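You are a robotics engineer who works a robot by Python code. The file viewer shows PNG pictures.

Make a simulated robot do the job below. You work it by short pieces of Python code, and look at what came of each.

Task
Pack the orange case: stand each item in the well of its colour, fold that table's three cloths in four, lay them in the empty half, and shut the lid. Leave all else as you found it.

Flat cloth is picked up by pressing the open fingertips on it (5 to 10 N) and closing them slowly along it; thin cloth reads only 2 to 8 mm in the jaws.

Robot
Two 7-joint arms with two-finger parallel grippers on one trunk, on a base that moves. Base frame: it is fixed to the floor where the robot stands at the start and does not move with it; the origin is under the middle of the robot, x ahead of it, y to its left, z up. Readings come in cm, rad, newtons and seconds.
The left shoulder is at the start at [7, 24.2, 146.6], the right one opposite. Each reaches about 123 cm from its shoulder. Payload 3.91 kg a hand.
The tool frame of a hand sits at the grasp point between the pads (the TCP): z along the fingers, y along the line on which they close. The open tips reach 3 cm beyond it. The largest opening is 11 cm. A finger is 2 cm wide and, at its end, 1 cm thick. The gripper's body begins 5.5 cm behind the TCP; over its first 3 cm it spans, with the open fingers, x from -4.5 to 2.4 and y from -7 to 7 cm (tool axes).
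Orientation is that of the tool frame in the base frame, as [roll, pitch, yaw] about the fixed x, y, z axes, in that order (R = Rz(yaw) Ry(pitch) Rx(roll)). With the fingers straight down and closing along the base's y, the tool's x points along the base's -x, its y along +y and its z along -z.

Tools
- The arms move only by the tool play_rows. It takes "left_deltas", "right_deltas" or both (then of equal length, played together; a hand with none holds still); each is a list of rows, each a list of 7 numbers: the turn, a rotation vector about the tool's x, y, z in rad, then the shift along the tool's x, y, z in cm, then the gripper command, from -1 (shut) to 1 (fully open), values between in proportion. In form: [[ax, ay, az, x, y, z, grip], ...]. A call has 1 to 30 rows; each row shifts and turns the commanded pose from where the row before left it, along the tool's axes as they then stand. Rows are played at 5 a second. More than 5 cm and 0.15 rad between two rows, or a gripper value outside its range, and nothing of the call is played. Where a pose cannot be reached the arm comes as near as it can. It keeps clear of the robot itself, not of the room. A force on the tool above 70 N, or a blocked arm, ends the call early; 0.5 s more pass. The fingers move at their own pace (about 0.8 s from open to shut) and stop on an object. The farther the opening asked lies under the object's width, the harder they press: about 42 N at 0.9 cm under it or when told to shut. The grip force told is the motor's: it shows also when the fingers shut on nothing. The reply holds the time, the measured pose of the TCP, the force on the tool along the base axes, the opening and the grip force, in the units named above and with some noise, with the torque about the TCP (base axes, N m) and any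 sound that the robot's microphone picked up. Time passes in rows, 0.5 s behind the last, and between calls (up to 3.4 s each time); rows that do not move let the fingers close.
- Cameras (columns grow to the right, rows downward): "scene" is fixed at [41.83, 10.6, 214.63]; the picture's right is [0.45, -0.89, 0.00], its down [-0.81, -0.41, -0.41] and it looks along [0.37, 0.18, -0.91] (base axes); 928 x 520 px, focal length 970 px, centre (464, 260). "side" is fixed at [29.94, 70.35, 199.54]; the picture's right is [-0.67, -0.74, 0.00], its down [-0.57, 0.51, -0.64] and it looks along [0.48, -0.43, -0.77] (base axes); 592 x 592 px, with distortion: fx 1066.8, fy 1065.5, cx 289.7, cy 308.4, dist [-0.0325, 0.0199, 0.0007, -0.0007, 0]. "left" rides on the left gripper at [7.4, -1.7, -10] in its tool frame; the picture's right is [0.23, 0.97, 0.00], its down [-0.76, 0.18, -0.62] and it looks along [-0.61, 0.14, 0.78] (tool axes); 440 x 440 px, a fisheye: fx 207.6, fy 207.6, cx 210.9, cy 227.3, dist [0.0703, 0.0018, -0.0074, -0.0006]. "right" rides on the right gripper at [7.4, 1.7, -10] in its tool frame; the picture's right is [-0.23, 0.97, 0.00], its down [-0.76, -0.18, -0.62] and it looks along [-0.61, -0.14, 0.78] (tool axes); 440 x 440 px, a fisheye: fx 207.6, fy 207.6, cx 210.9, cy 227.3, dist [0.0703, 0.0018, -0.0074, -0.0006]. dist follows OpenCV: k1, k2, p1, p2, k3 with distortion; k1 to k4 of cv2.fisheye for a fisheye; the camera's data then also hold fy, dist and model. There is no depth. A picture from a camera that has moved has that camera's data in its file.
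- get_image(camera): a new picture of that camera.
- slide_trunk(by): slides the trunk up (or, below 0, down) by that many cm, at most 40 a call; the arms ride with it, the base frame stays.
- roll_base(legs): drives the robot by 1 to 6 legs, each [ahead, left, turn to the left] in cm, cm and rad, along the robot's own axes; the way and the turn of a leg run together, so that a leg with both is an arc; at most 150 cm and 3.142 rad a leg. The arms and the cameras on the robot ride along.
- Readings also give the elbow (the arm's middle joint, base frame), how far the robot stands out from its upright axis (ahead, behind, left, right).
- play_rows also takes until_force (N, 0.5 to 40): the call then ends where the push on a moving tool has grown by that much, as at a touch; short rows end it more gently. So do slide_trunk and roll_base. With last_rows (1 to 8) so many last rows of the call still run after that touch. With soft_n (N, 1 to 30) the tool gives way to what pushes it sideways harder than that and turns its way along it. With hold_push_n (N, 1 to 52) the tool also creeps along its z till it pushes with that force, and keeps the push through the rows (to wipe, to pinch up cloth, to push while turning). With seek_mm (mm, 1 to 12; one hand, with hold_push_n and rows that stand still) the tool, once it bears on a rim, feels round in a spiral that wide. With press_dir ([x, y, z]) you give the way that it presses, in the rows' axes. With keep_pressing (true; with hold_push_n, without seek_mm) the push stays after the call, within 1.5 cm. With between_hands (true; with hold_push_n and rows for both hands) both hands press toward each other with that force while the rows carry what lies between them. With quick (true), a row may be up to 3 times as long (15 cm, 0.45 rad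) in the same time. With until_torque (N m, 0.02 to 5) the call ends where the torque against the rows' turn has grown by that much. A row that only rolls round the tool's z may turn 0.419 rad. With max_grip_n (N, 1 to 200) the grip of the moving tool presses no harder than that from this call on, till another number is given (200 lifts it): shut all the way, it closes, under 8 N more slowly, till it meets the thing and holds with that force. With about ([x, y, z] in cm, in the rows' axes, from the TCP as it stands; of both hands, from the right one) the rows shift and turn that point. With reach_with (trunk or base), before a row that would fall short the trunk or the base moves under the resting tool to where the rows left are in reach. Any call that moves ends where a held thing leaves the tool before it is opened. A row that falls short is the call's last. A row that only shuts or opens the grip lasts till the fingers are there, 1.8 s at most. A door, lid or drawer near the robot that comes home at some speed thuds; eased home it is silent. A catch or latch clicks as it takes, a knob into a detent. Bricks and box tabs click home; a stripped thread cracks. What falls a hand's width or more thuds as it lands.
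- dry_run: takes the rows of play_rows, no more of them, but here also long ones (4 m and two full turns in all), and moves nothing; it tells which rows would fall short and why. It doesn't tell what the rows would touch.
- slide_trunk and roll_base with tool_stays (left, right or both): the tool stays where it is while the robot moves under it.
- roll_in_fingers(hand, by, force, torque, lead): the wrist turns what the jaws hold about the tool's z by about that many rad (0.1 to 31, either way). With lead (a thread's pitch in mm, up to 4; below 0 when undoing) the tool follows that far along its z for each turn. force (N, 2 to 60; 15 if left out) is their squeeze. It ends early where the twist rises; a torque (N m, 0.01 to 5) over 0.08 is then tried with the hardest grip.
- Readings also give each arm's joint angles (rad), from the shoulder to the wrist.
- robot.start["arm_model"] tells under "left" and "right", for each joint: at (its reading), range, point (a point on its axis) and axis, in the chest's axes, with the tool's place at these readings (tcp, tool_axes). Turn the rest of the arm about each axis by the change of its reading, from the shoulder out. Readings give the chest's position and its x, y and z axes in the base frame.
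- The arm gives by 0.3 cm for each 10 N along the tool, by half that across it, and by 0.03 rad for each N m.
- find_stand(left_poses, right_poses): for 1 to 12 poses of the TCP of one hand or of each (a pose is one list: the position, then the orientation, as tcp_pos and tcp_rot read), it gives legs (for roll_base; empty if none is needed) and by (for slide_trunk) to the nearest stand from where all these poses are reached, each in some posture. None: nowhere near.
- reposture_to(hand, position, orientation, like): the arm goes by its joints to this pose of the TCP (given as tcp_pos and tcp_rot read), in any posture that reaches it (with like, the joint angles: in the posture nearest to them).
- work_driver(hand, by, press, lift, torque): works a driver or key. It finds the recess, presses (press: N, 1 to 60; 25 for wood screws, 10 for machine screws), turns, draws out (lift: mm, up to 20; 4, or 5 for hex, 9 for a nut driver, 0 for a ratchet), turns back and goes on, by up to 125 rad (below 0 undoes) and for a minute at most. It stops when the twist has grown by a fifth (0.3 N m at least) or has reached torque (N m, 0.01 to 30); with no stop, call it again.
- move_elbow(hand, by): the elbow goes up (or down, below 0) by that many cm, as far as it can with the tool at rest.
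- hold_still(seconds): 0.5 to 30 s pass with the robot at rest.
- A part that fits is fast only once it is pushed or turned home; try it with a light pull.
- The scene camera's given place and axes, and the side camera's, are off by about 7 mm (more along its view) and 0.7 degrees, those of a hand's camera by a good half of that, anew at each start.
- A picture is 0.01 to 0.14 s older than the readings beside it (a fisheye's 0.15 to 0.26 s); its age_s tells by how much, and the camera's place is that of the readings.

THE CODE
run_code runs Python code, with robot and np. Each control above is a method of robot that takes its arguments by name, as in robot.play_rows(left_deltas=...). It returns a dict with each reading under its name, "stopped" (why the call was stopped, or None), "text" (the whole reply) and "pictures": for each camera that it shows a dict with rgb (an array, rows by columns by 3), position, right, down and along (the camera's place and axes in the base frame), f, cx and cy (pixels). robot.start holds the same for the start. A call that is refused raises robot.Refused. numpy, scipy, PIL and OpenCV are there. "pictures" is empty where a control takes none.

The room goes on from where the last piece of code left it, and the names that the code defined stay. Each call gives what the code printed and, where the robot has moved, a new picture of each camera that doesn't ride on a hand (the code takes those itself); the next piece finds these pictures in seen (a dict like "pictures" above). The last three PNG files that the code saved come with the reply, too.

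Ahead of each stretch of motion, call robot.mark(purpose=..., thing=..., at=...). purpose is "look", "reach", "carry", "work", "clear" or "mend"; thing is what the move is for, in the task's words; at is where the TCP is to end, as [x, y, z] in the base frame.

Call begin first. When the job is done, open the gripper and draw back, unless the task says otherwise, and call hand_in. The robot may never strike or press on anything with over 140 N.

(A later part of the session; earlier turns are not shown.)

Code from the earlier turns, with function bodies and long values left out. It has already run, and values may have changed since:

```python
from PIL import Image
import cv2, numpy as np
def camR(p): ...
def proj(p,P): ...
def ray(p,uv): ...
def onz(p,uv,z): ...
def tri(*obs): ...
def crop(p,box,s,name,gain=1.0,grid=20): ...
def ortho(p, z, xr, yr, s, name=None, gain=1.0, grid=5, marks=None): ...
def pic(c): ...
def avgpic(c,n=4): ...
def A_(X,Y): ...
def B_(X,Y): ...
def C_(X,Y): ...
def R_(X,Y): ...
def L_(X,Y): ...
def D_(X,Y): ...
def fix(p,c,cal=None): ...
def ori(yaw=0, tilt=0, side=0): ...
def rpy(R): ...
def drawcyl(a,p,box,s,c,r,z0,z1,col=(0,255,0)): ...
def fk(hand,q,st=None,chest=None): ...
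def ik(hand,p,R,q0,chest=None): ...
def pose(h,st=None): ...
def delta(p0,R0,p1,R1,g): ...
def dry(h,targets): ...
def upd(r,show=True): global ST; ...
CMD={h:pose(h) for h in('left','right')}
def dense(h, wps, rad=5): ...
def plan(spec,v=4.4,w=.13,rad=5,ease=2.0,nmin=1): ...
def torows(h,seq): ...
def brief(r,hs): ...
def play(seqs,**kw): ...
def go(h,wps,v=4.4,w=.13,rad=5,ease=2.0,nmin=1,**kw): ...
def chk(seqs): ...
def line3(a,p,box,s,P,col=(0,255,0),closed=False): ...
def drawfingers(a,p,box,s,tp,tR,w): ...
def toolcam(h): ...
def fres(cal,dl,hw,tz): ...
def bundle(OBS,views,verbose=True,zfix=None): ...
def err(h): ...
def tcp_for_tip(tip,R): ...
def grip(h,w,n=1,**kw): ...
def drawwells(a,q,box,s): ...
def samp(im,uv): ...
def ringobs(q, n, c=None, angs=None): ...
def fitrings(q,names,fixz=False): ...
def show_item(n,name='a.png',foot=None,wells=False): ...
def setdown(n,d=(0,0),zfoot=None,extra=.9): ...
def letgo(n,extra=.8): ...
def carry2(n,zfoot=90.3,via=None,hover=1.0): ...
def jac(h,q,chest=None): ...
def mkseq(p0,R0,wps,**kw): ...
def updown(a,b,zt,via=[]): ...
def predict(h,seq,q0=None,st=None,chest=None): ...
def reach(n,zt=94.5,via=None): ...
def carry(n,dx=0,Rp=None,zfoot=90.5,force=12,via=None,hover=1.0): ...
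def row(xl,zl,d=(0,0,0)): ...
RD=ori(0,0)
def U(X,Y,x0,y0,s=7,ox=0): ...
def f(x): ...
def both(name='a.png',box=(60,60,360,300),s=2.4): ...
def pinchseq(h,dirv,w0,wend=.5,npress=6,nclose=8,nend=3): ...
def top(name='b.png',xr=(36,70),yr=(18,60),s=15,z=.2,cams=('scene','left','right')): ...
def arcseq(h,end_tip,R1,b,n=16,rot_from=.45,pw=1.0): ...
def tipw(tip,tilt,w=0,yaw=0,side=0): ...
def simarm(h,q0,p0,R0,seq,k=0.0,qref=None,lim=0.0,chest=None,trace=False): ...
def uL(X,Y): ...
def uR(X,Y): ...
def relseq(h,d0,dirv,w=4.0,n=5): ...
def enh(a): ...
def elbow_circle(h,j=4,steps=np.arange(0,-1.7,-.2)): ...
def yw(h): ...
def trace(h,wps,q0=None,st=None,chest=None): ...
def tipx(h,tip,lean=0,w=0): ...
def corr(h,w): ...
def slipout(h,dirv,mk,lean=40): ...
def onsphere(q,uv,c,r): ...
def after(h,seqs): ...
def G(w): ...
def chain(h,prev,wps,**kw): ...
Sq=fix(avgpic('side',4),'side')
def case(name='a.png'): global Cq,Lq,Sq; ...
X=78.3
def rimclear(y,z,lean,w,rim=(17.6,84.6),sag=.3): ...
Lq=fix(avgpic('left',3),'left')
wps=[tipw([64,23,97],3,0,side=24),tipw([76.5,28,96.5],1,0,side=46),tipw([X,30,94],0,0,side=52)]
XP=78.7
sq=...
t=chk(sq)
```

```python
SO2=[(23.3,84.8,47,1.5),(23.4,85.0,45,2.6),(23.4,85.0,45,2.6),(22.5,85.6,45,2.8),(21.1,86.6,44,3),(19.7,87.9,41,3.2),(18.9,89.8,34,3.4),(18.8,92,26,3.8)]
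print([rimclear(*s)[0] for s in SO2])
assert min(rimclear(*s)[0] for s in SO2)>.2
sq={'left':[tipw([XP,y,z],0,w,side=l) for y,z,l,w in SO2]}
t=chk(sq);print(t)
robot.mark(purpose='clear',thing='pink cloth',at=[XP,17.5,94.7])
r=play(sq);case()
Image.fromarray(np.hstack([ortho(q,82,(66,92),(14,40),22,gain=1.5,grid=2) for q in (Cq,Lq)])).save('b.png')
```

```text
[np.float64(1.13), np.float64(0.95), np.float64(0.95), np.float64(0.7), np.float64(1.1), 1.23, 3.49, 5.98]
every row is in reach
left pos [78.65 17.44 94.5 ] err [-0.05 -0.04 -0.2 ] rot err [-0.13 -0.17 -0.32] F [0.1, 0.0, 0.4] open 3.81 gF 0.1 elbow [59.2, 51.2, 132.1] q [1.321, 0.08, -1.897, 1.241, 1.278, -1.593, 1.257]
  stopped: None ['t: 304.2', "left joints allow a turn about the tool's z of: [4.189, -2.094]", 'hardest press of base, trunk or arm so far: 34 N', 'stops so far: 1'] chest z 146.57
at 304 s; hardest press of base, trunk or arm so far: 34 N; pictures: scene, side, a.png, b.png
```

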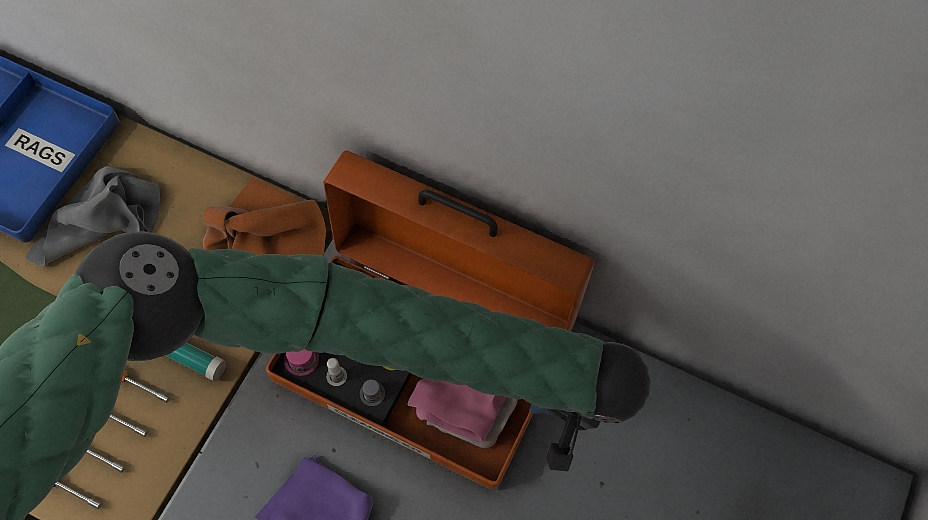

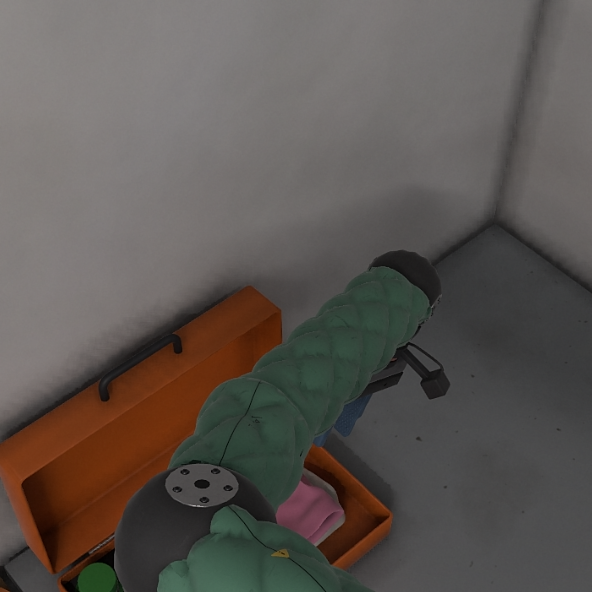

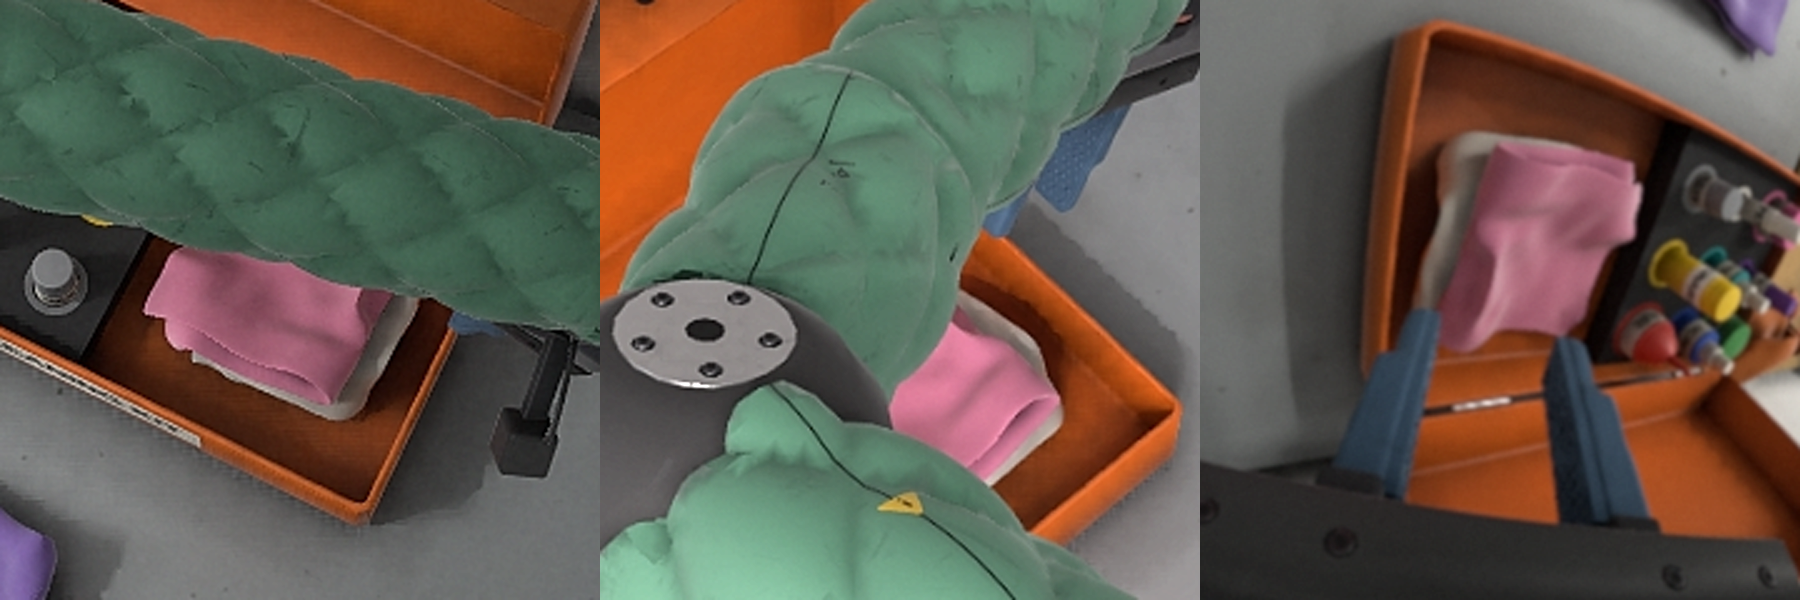

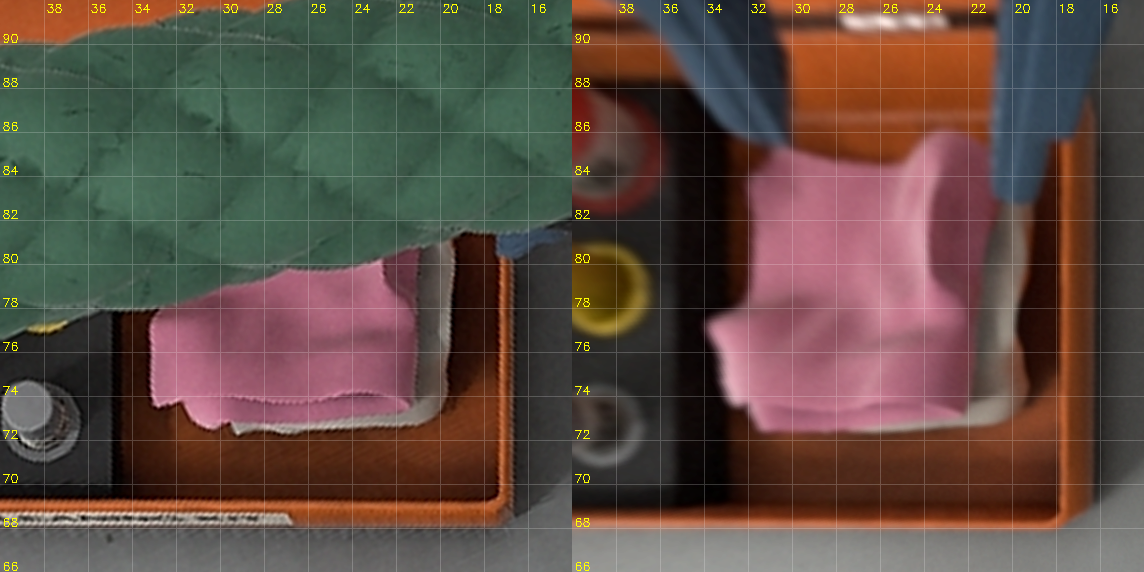

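```python
sq=plan({'left':[tipw([66,24.5,92],0,4.2,side=11),tipw([55.2,31.3,88.5],0,4.6),tipw([54.6,31.7,85.3],0,4.6)]},v=3.4,w=.11,rad=4)
t=chk(sq);print(len(sq['left']),t);print(predict('left',sq['left']))
assert 'every row' in t
robot.mark(purpose='reach',thing='purple cloth',at=[54.6,31.7,83.5])
r=play(sq);case('c.png')
crop(Lq,(20,0,420,320),2.5,'a.png',1.4,0)
Image.fromarray(np.hstack([ortho(Lq,z,(44,68),(22,48),24,gain=1.5,grid=2) for z in (80.6,81.8)])).save('b.png')
```

```text
11 every row is in reach
{'el_ymin': np.float64(51.8), 'el_zmin': np.float64(127.6), 'wr_ymin': np.float64(9.5), 'el': array([ 49.1 ,  76.96, 127.59]), 'wr': array([ 53.48,  31.19, 107.8 ]), 'q': array([ 1.17,  0.59, -1.92,  1.97,  1.  , -1.2 ,  1.54]), 'margin': np.float64(0.43)}
left pos [54.71 31.72 88.  ] err [ 0.11  0.02 -0.3 ] rot err [ 0.02  0.23 -0.09] F [0.1, 0.0, 0.4] open 4.41 gF 0.0 elbow [49.5, 77.49, 127.1] q [1.166, 0.59, -1.922, 1.957, 1.004, -1.203, 1.534]
  stopped: None ['t: 306.9', "left joints allow a turn about the tool's z of: [4.887, -2.793]", 'hardest press of base, trunk or arm so far: 34 N', 'stops so far: 1'] chest z 146.71
at 307 s; hardest press of base, trunk or arm so far: 34 N; pictures: scene, side, c.png, a.png, b.png
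```

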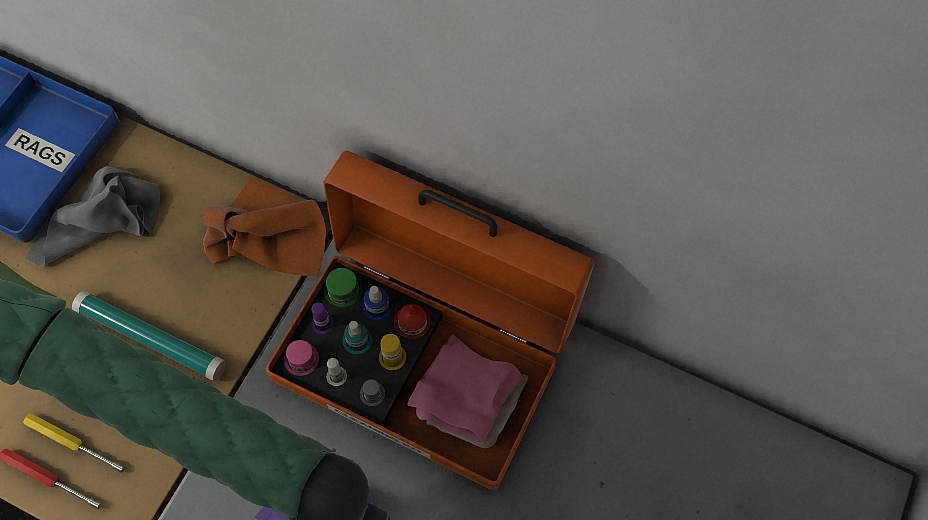

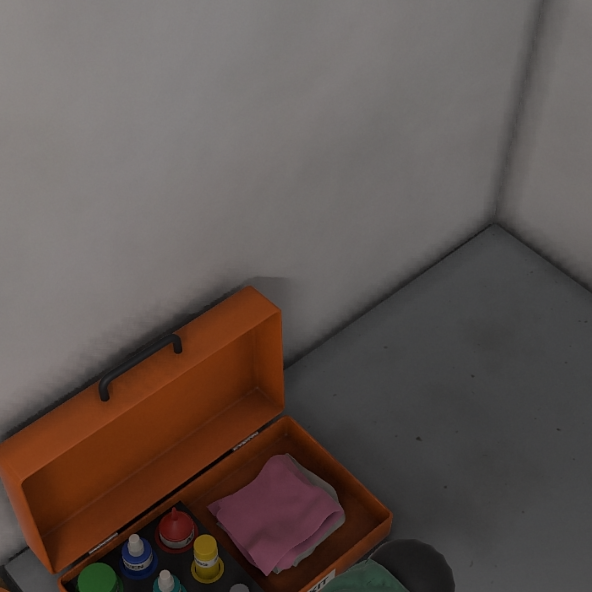

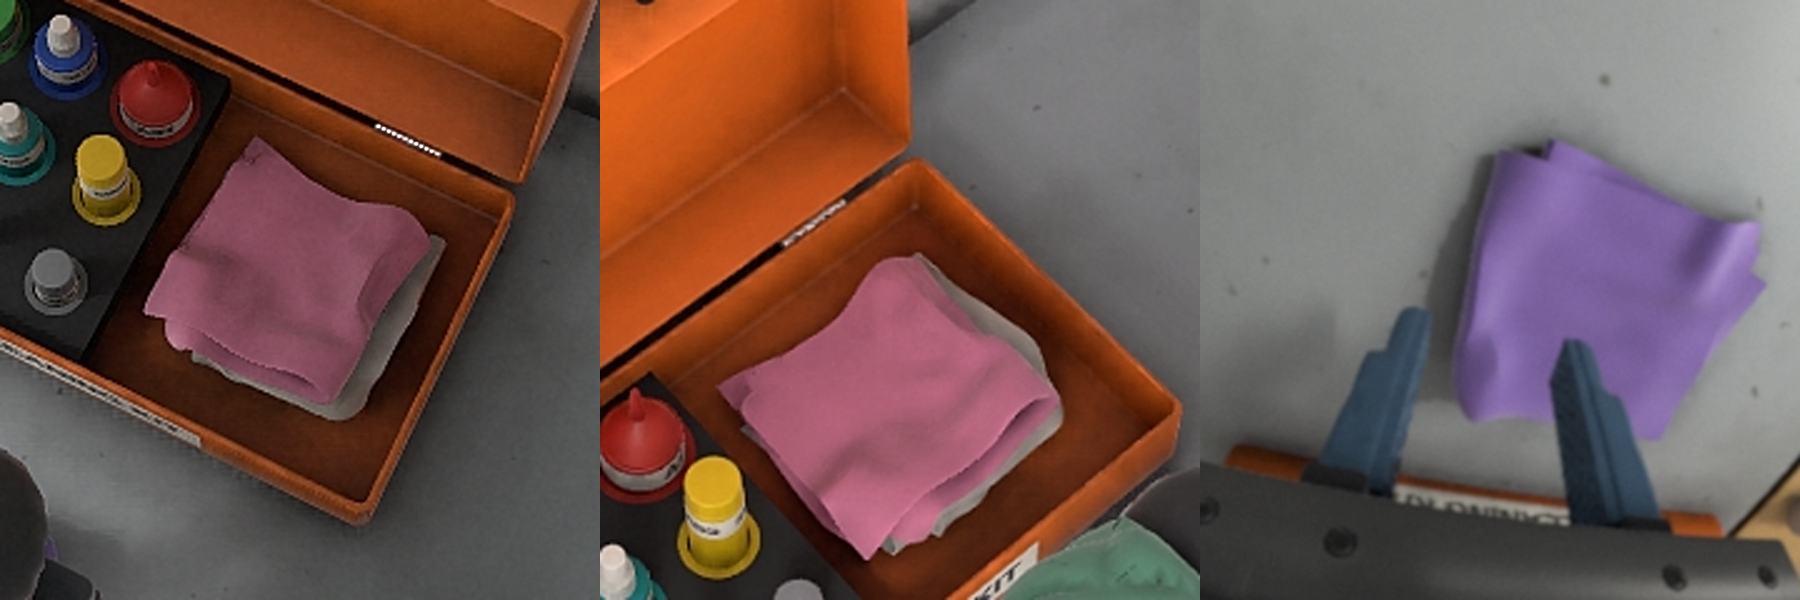

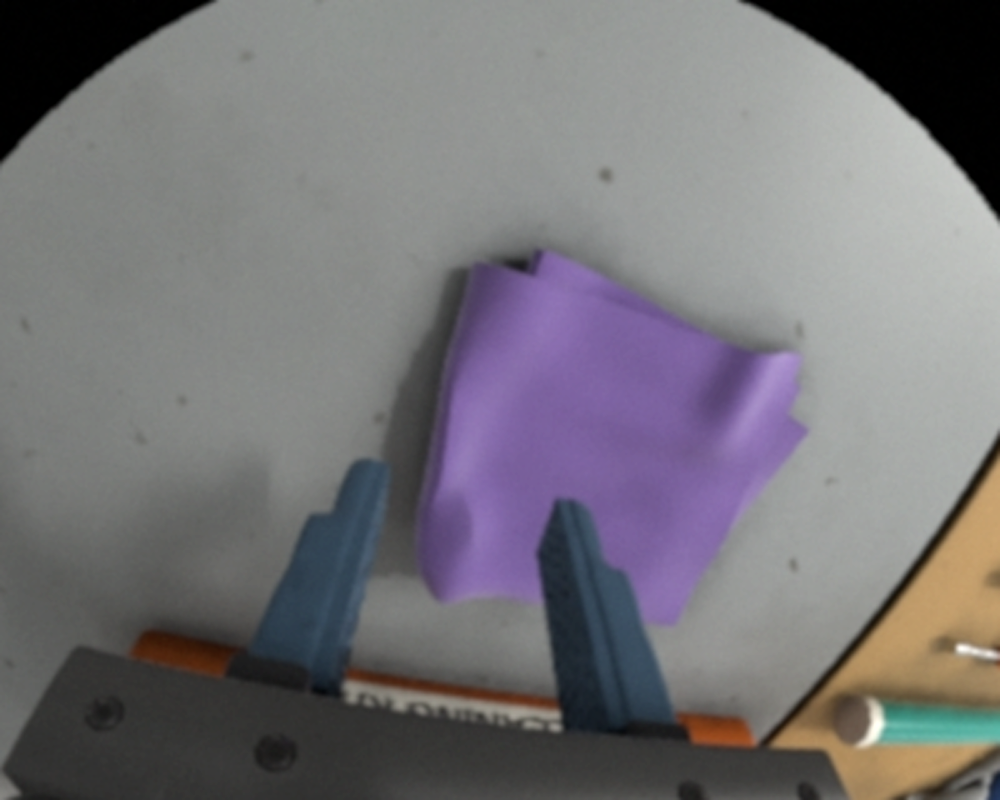

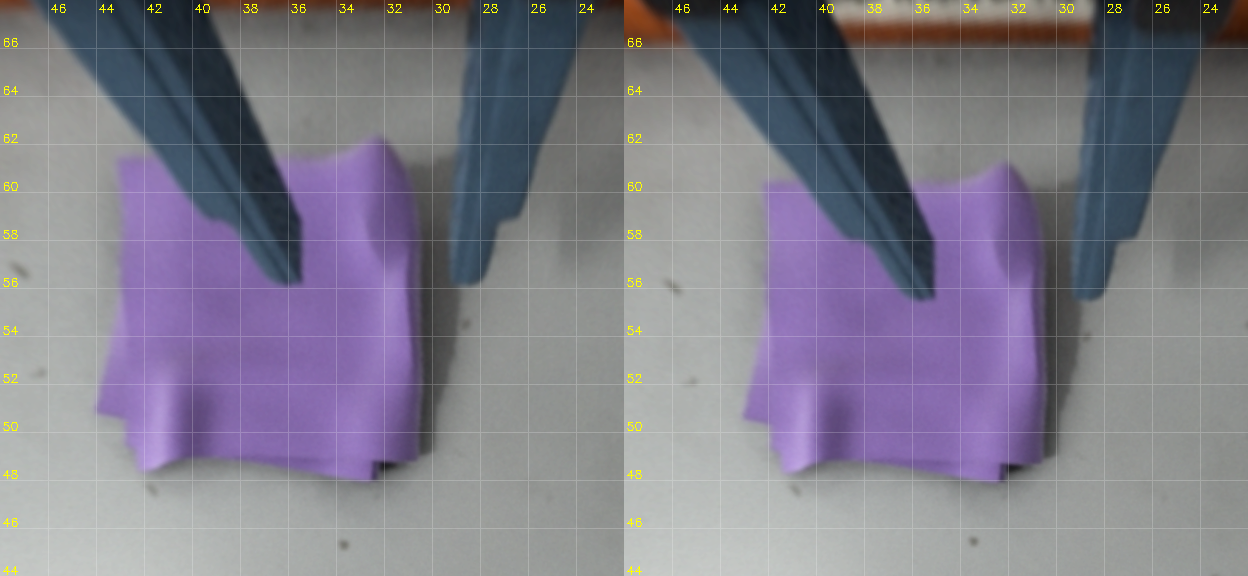

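```python
sq=plan({'left':[tipw([54.9,32.0,83.5],0,4.4),tipw([54.9,32.0,81.3],0,4.4)]},v=1.6,w=.1,rad=1,ease=1.2)
r=play(sq)
r=play({'left':pinchseq('left',[0,1,0],4.4,wend=1.4,npress=3,nclose=4,nend=2)},hold_push_n=7)
CMD['left']=(CMD['left'][0],RD)
Lq=fix(avgpic('left',3),'left')
crop(Lq,(20,0,420,320),2.5,'a.png',1.4,0)
Image.fromarray(ortho(Lq,80.6,(44,68),(22,48),24,gain=1.5,grid=2)).save('b.png')
```

```text
left pos [54.92 32.03 84.09] err [ 0.02  0.03 -0.21] rot err [ 0.09  0.23 -0.09] F [0.1, 0.0, 0.3] open 4.41 gF 0.2 elbow [48.9, 76.9, 125.0] q [1.119, 0.576, -1.927, 1.892, 0.972, -1.166, 1.511]
  stopped: None ['t: 308.1', "left joints allow a turn about the tool's z of: [4.887, -2.793]", 'hardest press of base, trunk or arm so far: 34 N', 'stops so far: 1'] chest z 146.71
left pos [54.99 33.52 83.28] err [ 0.09  0.02 -1.02] rot err [ 0.21 -0.   -0.09] F [-0.8, 0.5, 9.4] open 0.45 gF 6.8 elbow [48.1, 77.9, 124.7] q [1.107, 0.597, -1.927, 1.887, 0.958, -1.157, 1.492]
  stopped: None ['t: 314.8', "left joints allow a turn about the tool's z of: [4.887, -2.793]", 'hardest press of base, trunk or arm so far: 34 N', 'stops so far: 1'] chest z 146.71
at 315 s; hardest press of base, trunk or arm so far: 34 N; pictures: scene, side, a.png, b.png
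```

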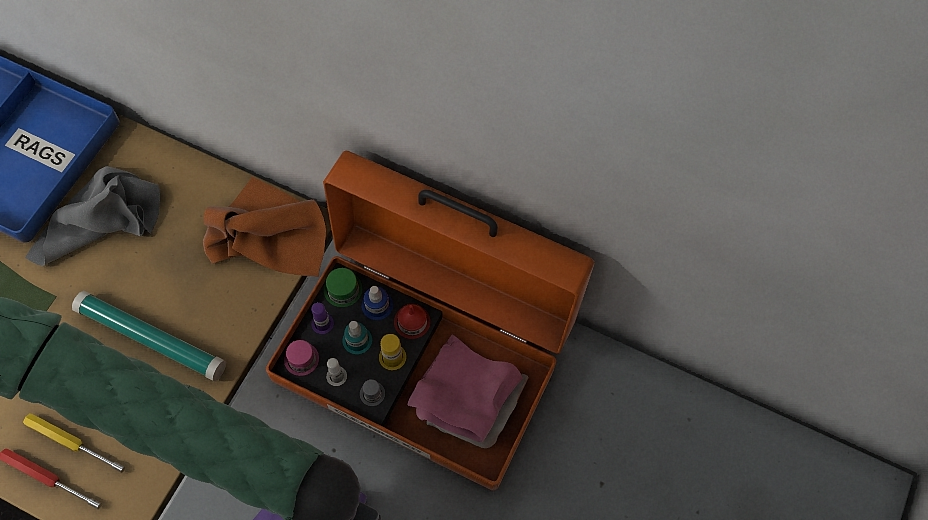

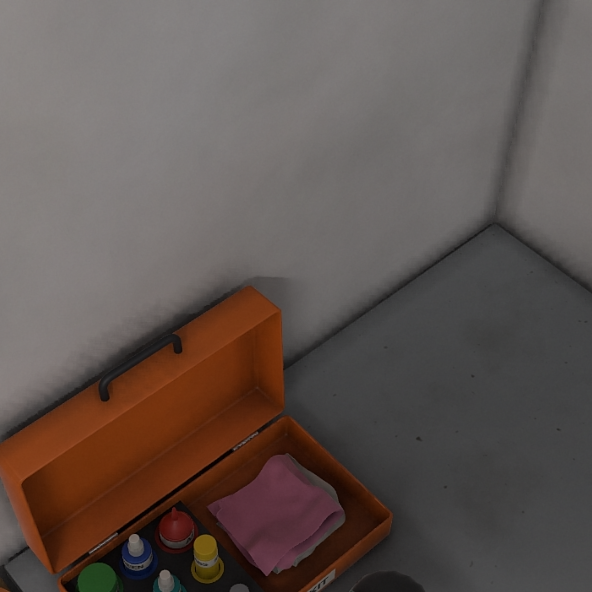

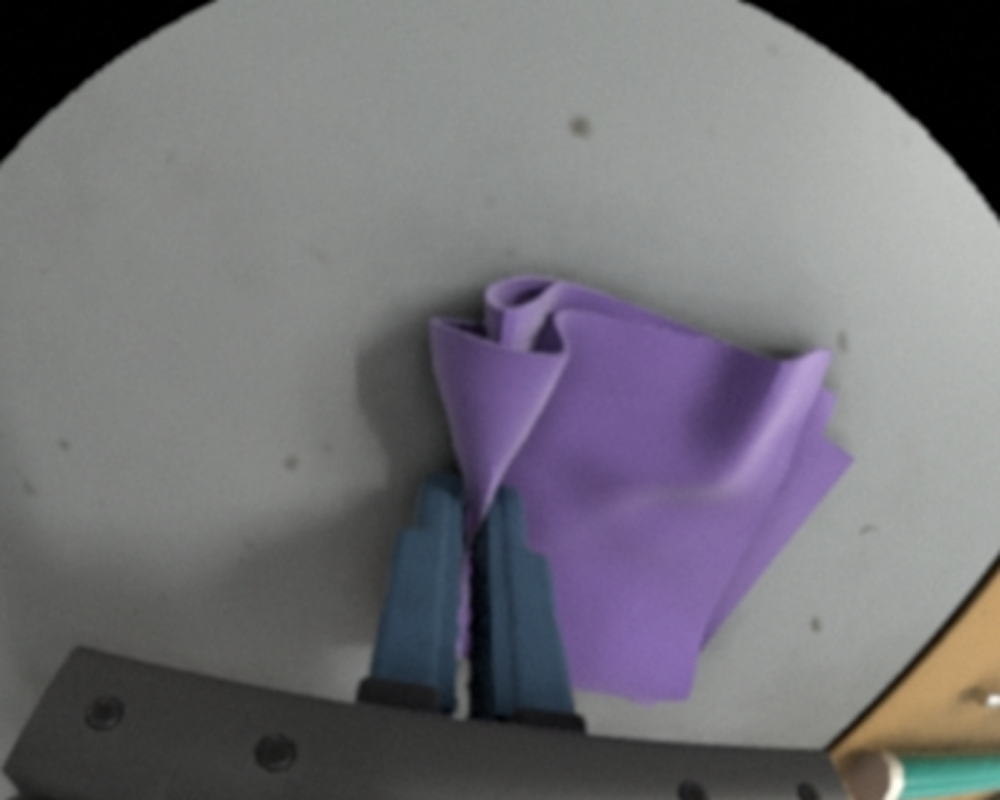

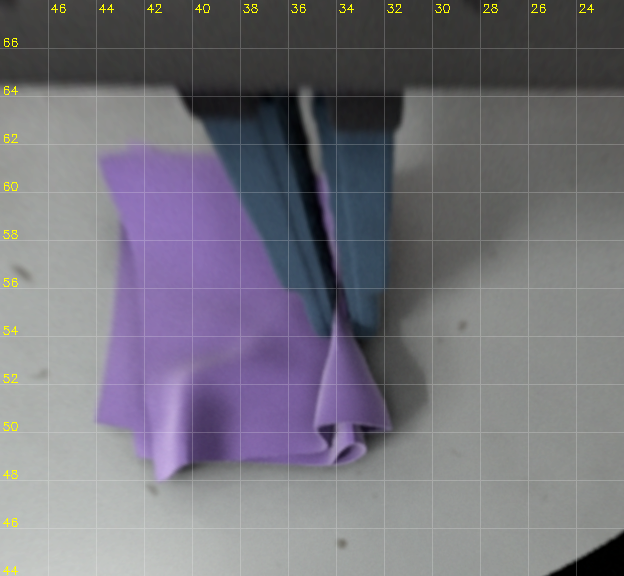

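```python
robot.mark(purpose='carry',thing='purple cloth',at=[78.3,21,87.7])
sq=plan({'left':[tipw([54.9,34.5,87],0,0),tipw([56,34,95],2,0,side=6)]},v=1.9,w=.09)
sq['left']=[(CMD['left'][0],RD,0)]+sq['left']
t=chk(sq);print(t);print(predict('left',sq['left']))
r=play(sq)
Lq=fix(avgpic('left',3),'left')
crop(Lq,(20,0,420,320),2.5,'a.png',1.4,0)
```

```text
every row is in reach
{'el_ymin': np.float64(77.3), 'el_zmin': np.float64(125.2), 'wr_ymin': np.float64(31.2), 'el': array([ 50.05,  78.47, 133.21]), 'wr': array([ 54.34,  31.16, 117.43]), 'q': array([ 1.28,  0.62, -1.88,  2.08,  1.08, -1.39,  1.56]), 'margin': np.float64(0.44)}
left pos [55.84 33.7  97.69] err [-0.06  0.01 -0.29] rot err [-0.13  0.1  -0.  ] F [0.1, 0.0, 0.0] open 0.45 gF 5.3 elbow [50.6, 79.2, 132.5] q [1.285, 0.627, -1.881, 2.08, 1.077, -1.388, 1.564]
  stopped: None ['t: 317.4', "left joints allow a turn about the tool's z of: [4.712, -1.92]", 'hardest press of base, trunk or arm so far: 34 N', 'stops so far: 1'] chest z 146.5
at 318 s; hardest press of base, trunk or arm so far: 34 N; pictures: scene, side, a.png
```

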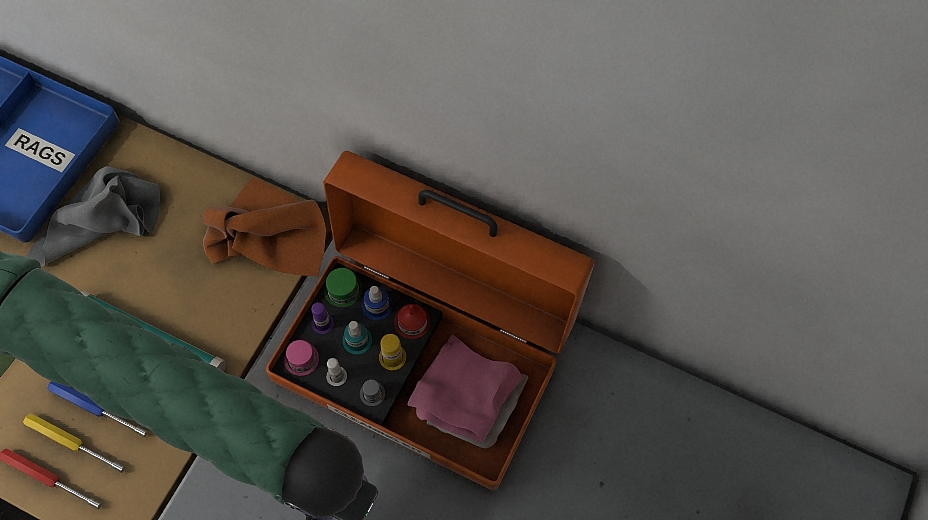

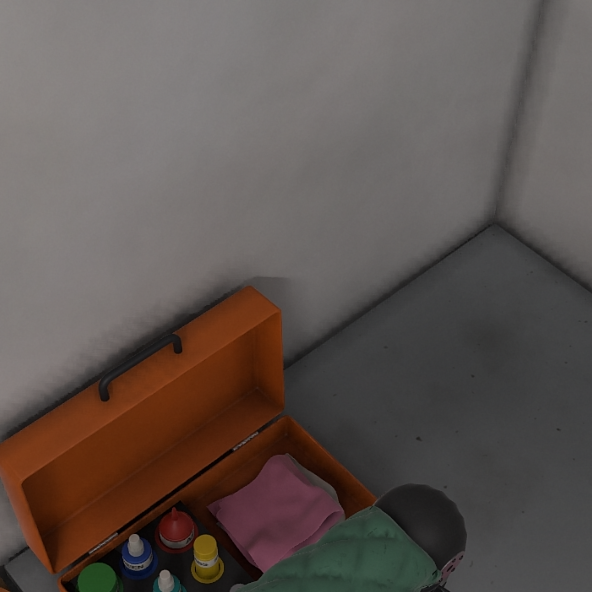

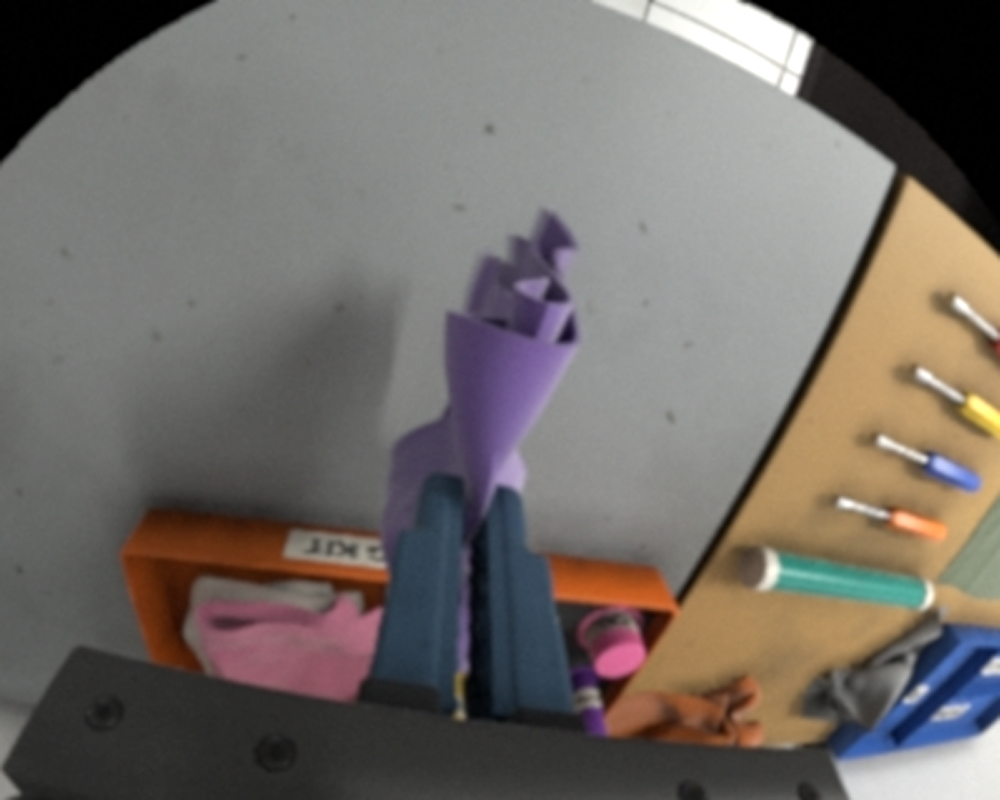

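```python
wps=[tipw([64,30,97.5],3,0,side=24),tipw([76.3,29,97],1,0,side=46),tipw([78.2,30,95],0,0,side=52)]
sq=plan({'left':wps},v=2.4,w=.09,rad=5)
t=chk(sq);print(len(sq['left']),t);print(predict('left',sq['left']))
assert 'every row' in t
r=play(sq);case('c.png');crop(Lq,(80,70,260,280),4.5,'a.png',1.4,20);crop(Cq,(390,350,480,440),9,'b.png',1.6,10)
```

```text
13 every row is in reach
{'el_ymin': np.float64(51.2), 'el_zmin': np.float64(133.2), 'wr_ymin': np.float64(12.3), 'el': array([ 59.14,  51.2 , 134.55]), 'wr': array([ 77.25,  12.26, 108.82]), 'q': array([ 1.37,  0.09, -2.06,  1.25,  1.24, -1.9 ,  1.26]), 'margin': np.float64(0.11)}
left pos [78.12 27.58 96.66] err [-0.08 -0.06 -0.19] rot err [-0.11 -0.    0.02] F [-0.1, -0.1, 0.3] open 0.42 gF 5.5 elbow [60.1, 51.3, 135.9] q [1.405, 0.075, -2.107, 1.264, 1.292, -1.862, 1.278]
  stopped: None ['t: 321.2', "left joints allow a turn about the tool's z of: [4.189, -1.745]", 'hardest press of base, trunk or arm so far: 34 N', 'stops so far: 1'] chest z 146.68
at 322 s; hardest press of base, trunk or arm so far: 34 N; pictures: scene, side, c.png, a.png, b.png
```

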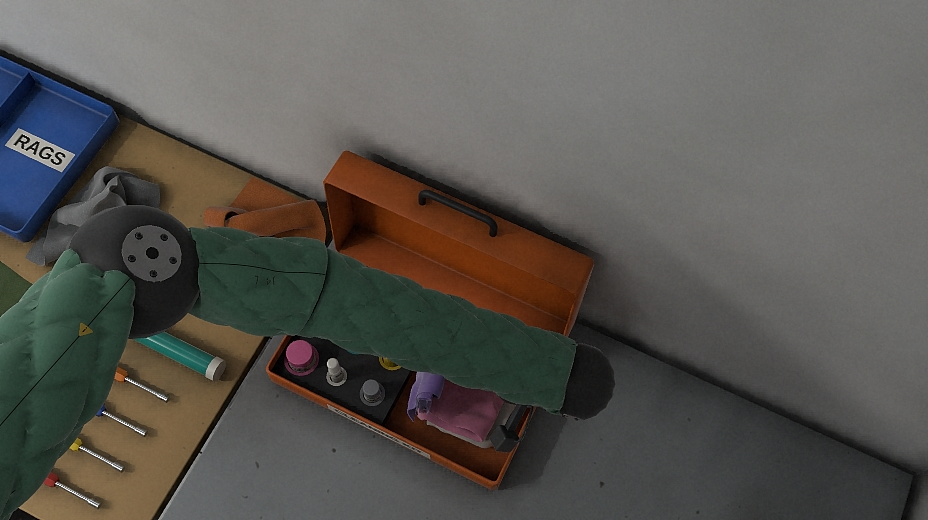

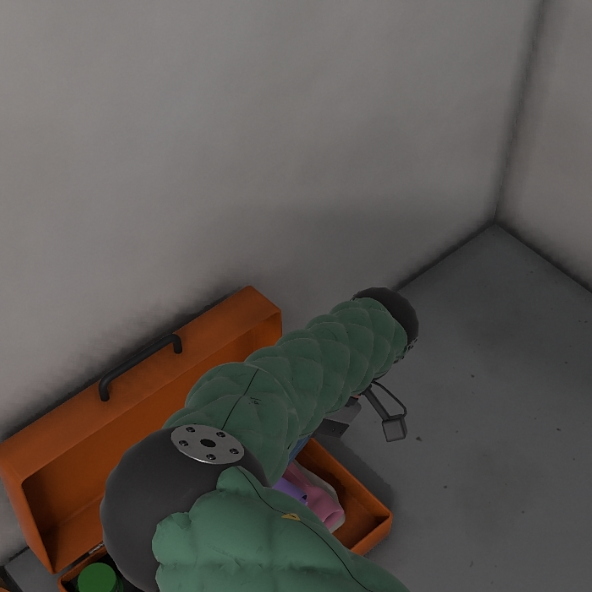

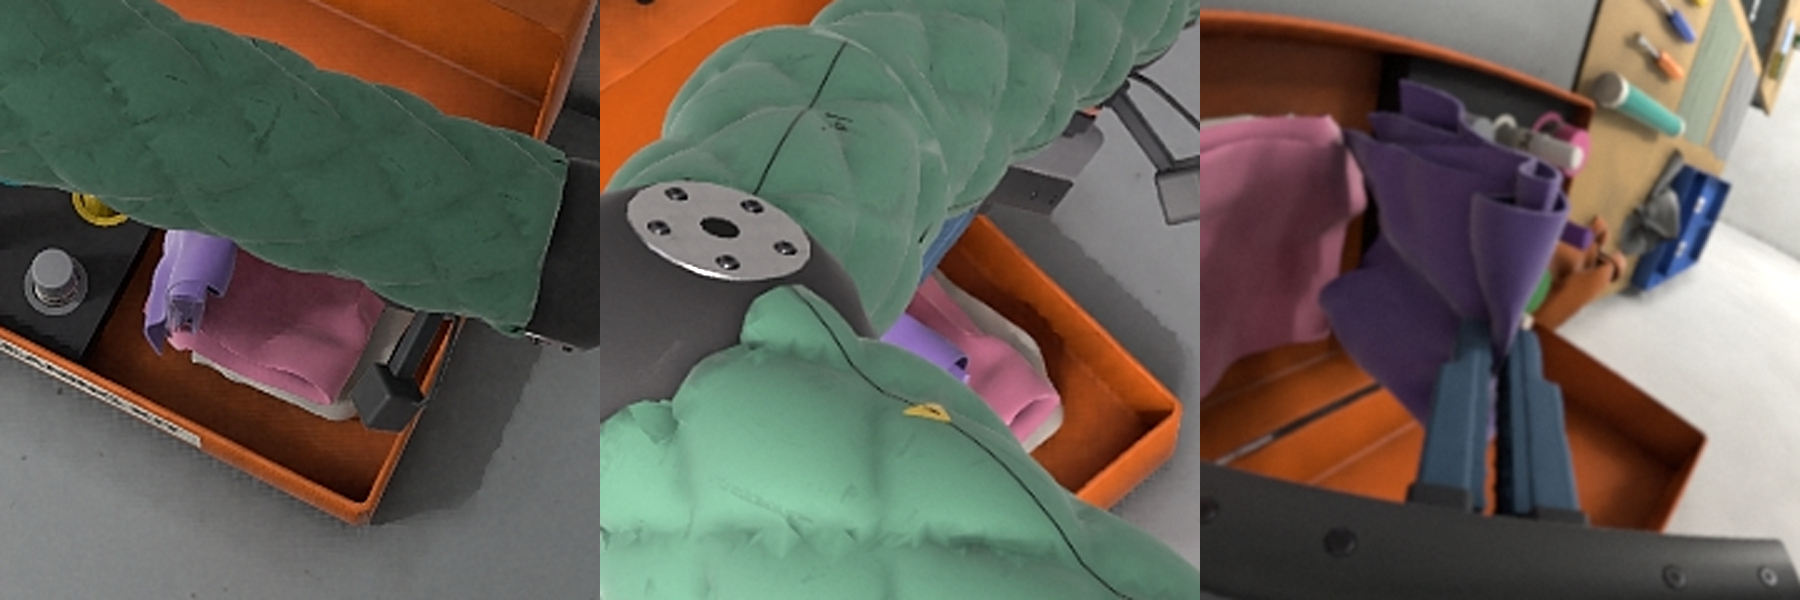

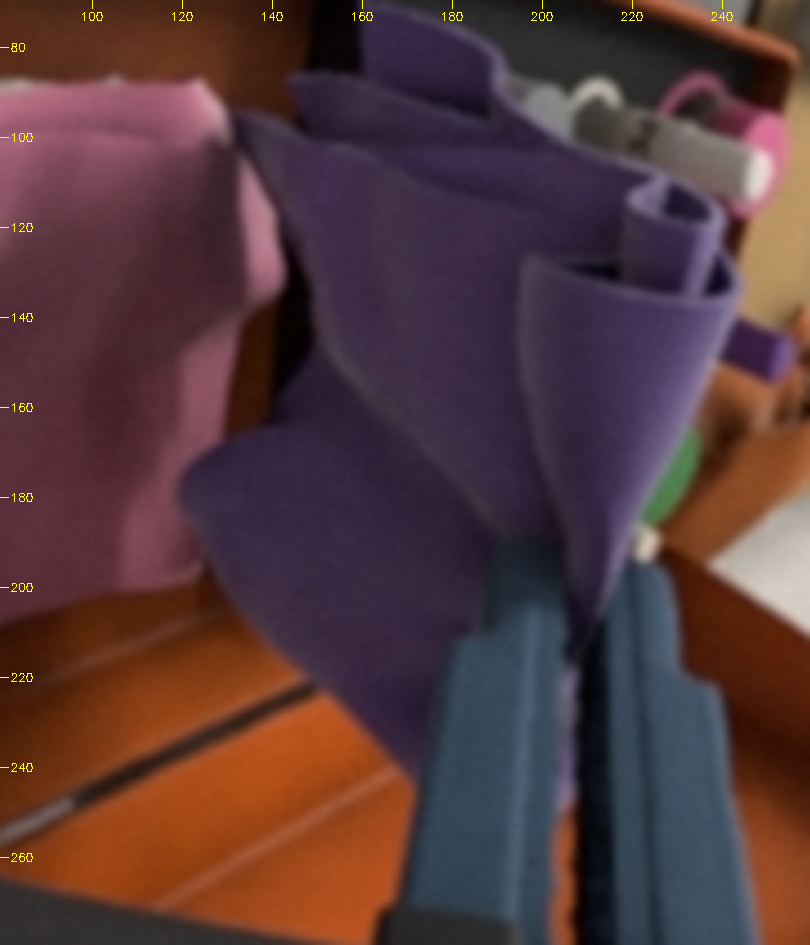

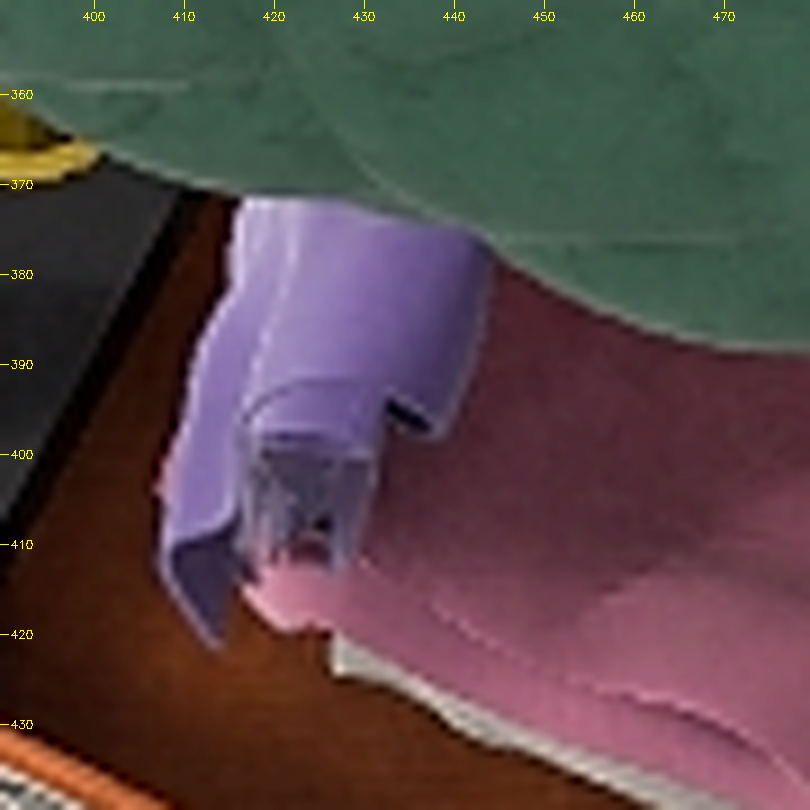

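```python
print(tri((Cq,(413.5,421.5)),(Lq,(160,70))))
print(tri((Cq,(417.5,413.5)),(Lq,(144,87))))
print(tri((Cq,(426.5,412)),(Lq,(131,95))))
for uv in [(119,180),(150,150)]:
    print(uv,[onz(Lq,uv,z).round(1) for z in (84,85,86,87)])
# pink heights
print('pink near hem corner',tri((Cq,(420,419)),(Lq,(124,88))))
print('pink near spine top',tri((Cq,(481.5,441)),(Sq,(343,511.5))))
```

```text
(array([70.41, 30.05, 88.25]), [0.05, 0.05])
(array([71.98, 30.36, 86.27]), [0.05, 0.05])
(array([72.72, 29.39, 86.04]), [0.09, 0.09])
(119, 180) [array([81.3, 29.8, 84. ]), array([80.7, 29.2, 85. ]), array([80.1, 28.6, 86. ]), array([79.4, 28. , 87. ])]
(150, 150) [array([78.6, 33.6, 84. ]), array([78.2, 32.8, 85. ]), array([77.7, 32. , 86. ]), array([77.3, 31.1, 87. ])]
pink near hem corner (array([72.25, 30.2 , 83.42]), [0.08, 0.08])
pink near spine top (array([72.97, 21.2 , 84.14]), [0.0, 0.0])
at 322 s; hardest press of base, trunk or arm so far: 34 N; pictures: none, as the robot has not moved
```

```python
XV=78.9
sq=plan({'left':[tipw([XV,33.0,94.2],0,0,side=52),tipw([XV,33.2,91.2],0,0,side=52),tipw([XV,30.6,90.4],0,0,side=52),tipw([XV,27.8,89.1],0,0,side=52),tipw([XV,25.2,87.3],0,0,side=52),tipw([XV,23.3,85.9],0,0,side=52)]},v=1.3,w=.09,rad=1.3)
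t=chk(sq);print(len(sq['left']),t,rimclear(23.3,85.9,52,.4))
assert 'every row' in t
r=play(sq);case()
Image.fromarray(np.hstack([ortho(q,83.5,(66,92),(14,40),22,gain=1.5,grid=2) for q in (Cq,Sq,Lq)])).save('b.png')
```

```text
15 every row is in reach (np.float64(2.18), np.float64(3.9))
left pos [78.86 20.93 87.45] err [-0.04 -0.01 -0.3 ] rot err [-0.11 -0.    0.02] F [-0.1, 0.3, 0.2] open 0.42 gF 5.5 elbow [57.2, 41.7, 128.2] q [1.255, -0.103, -2.135, 0.942, 1.251, -1.798, 1.201]
  stopped: None ['t: 325.0', "left joints allow a turn about the tool's z of: [4.189, -1.92]", 'hardest press of base, trunk or arm so far: 34 N', 'stops so far: 1'] chest z 146.59
at 325 s; hardest press of base, trunk or arm so far: 34 N; pictures: scene, side, a.png, b.png
```

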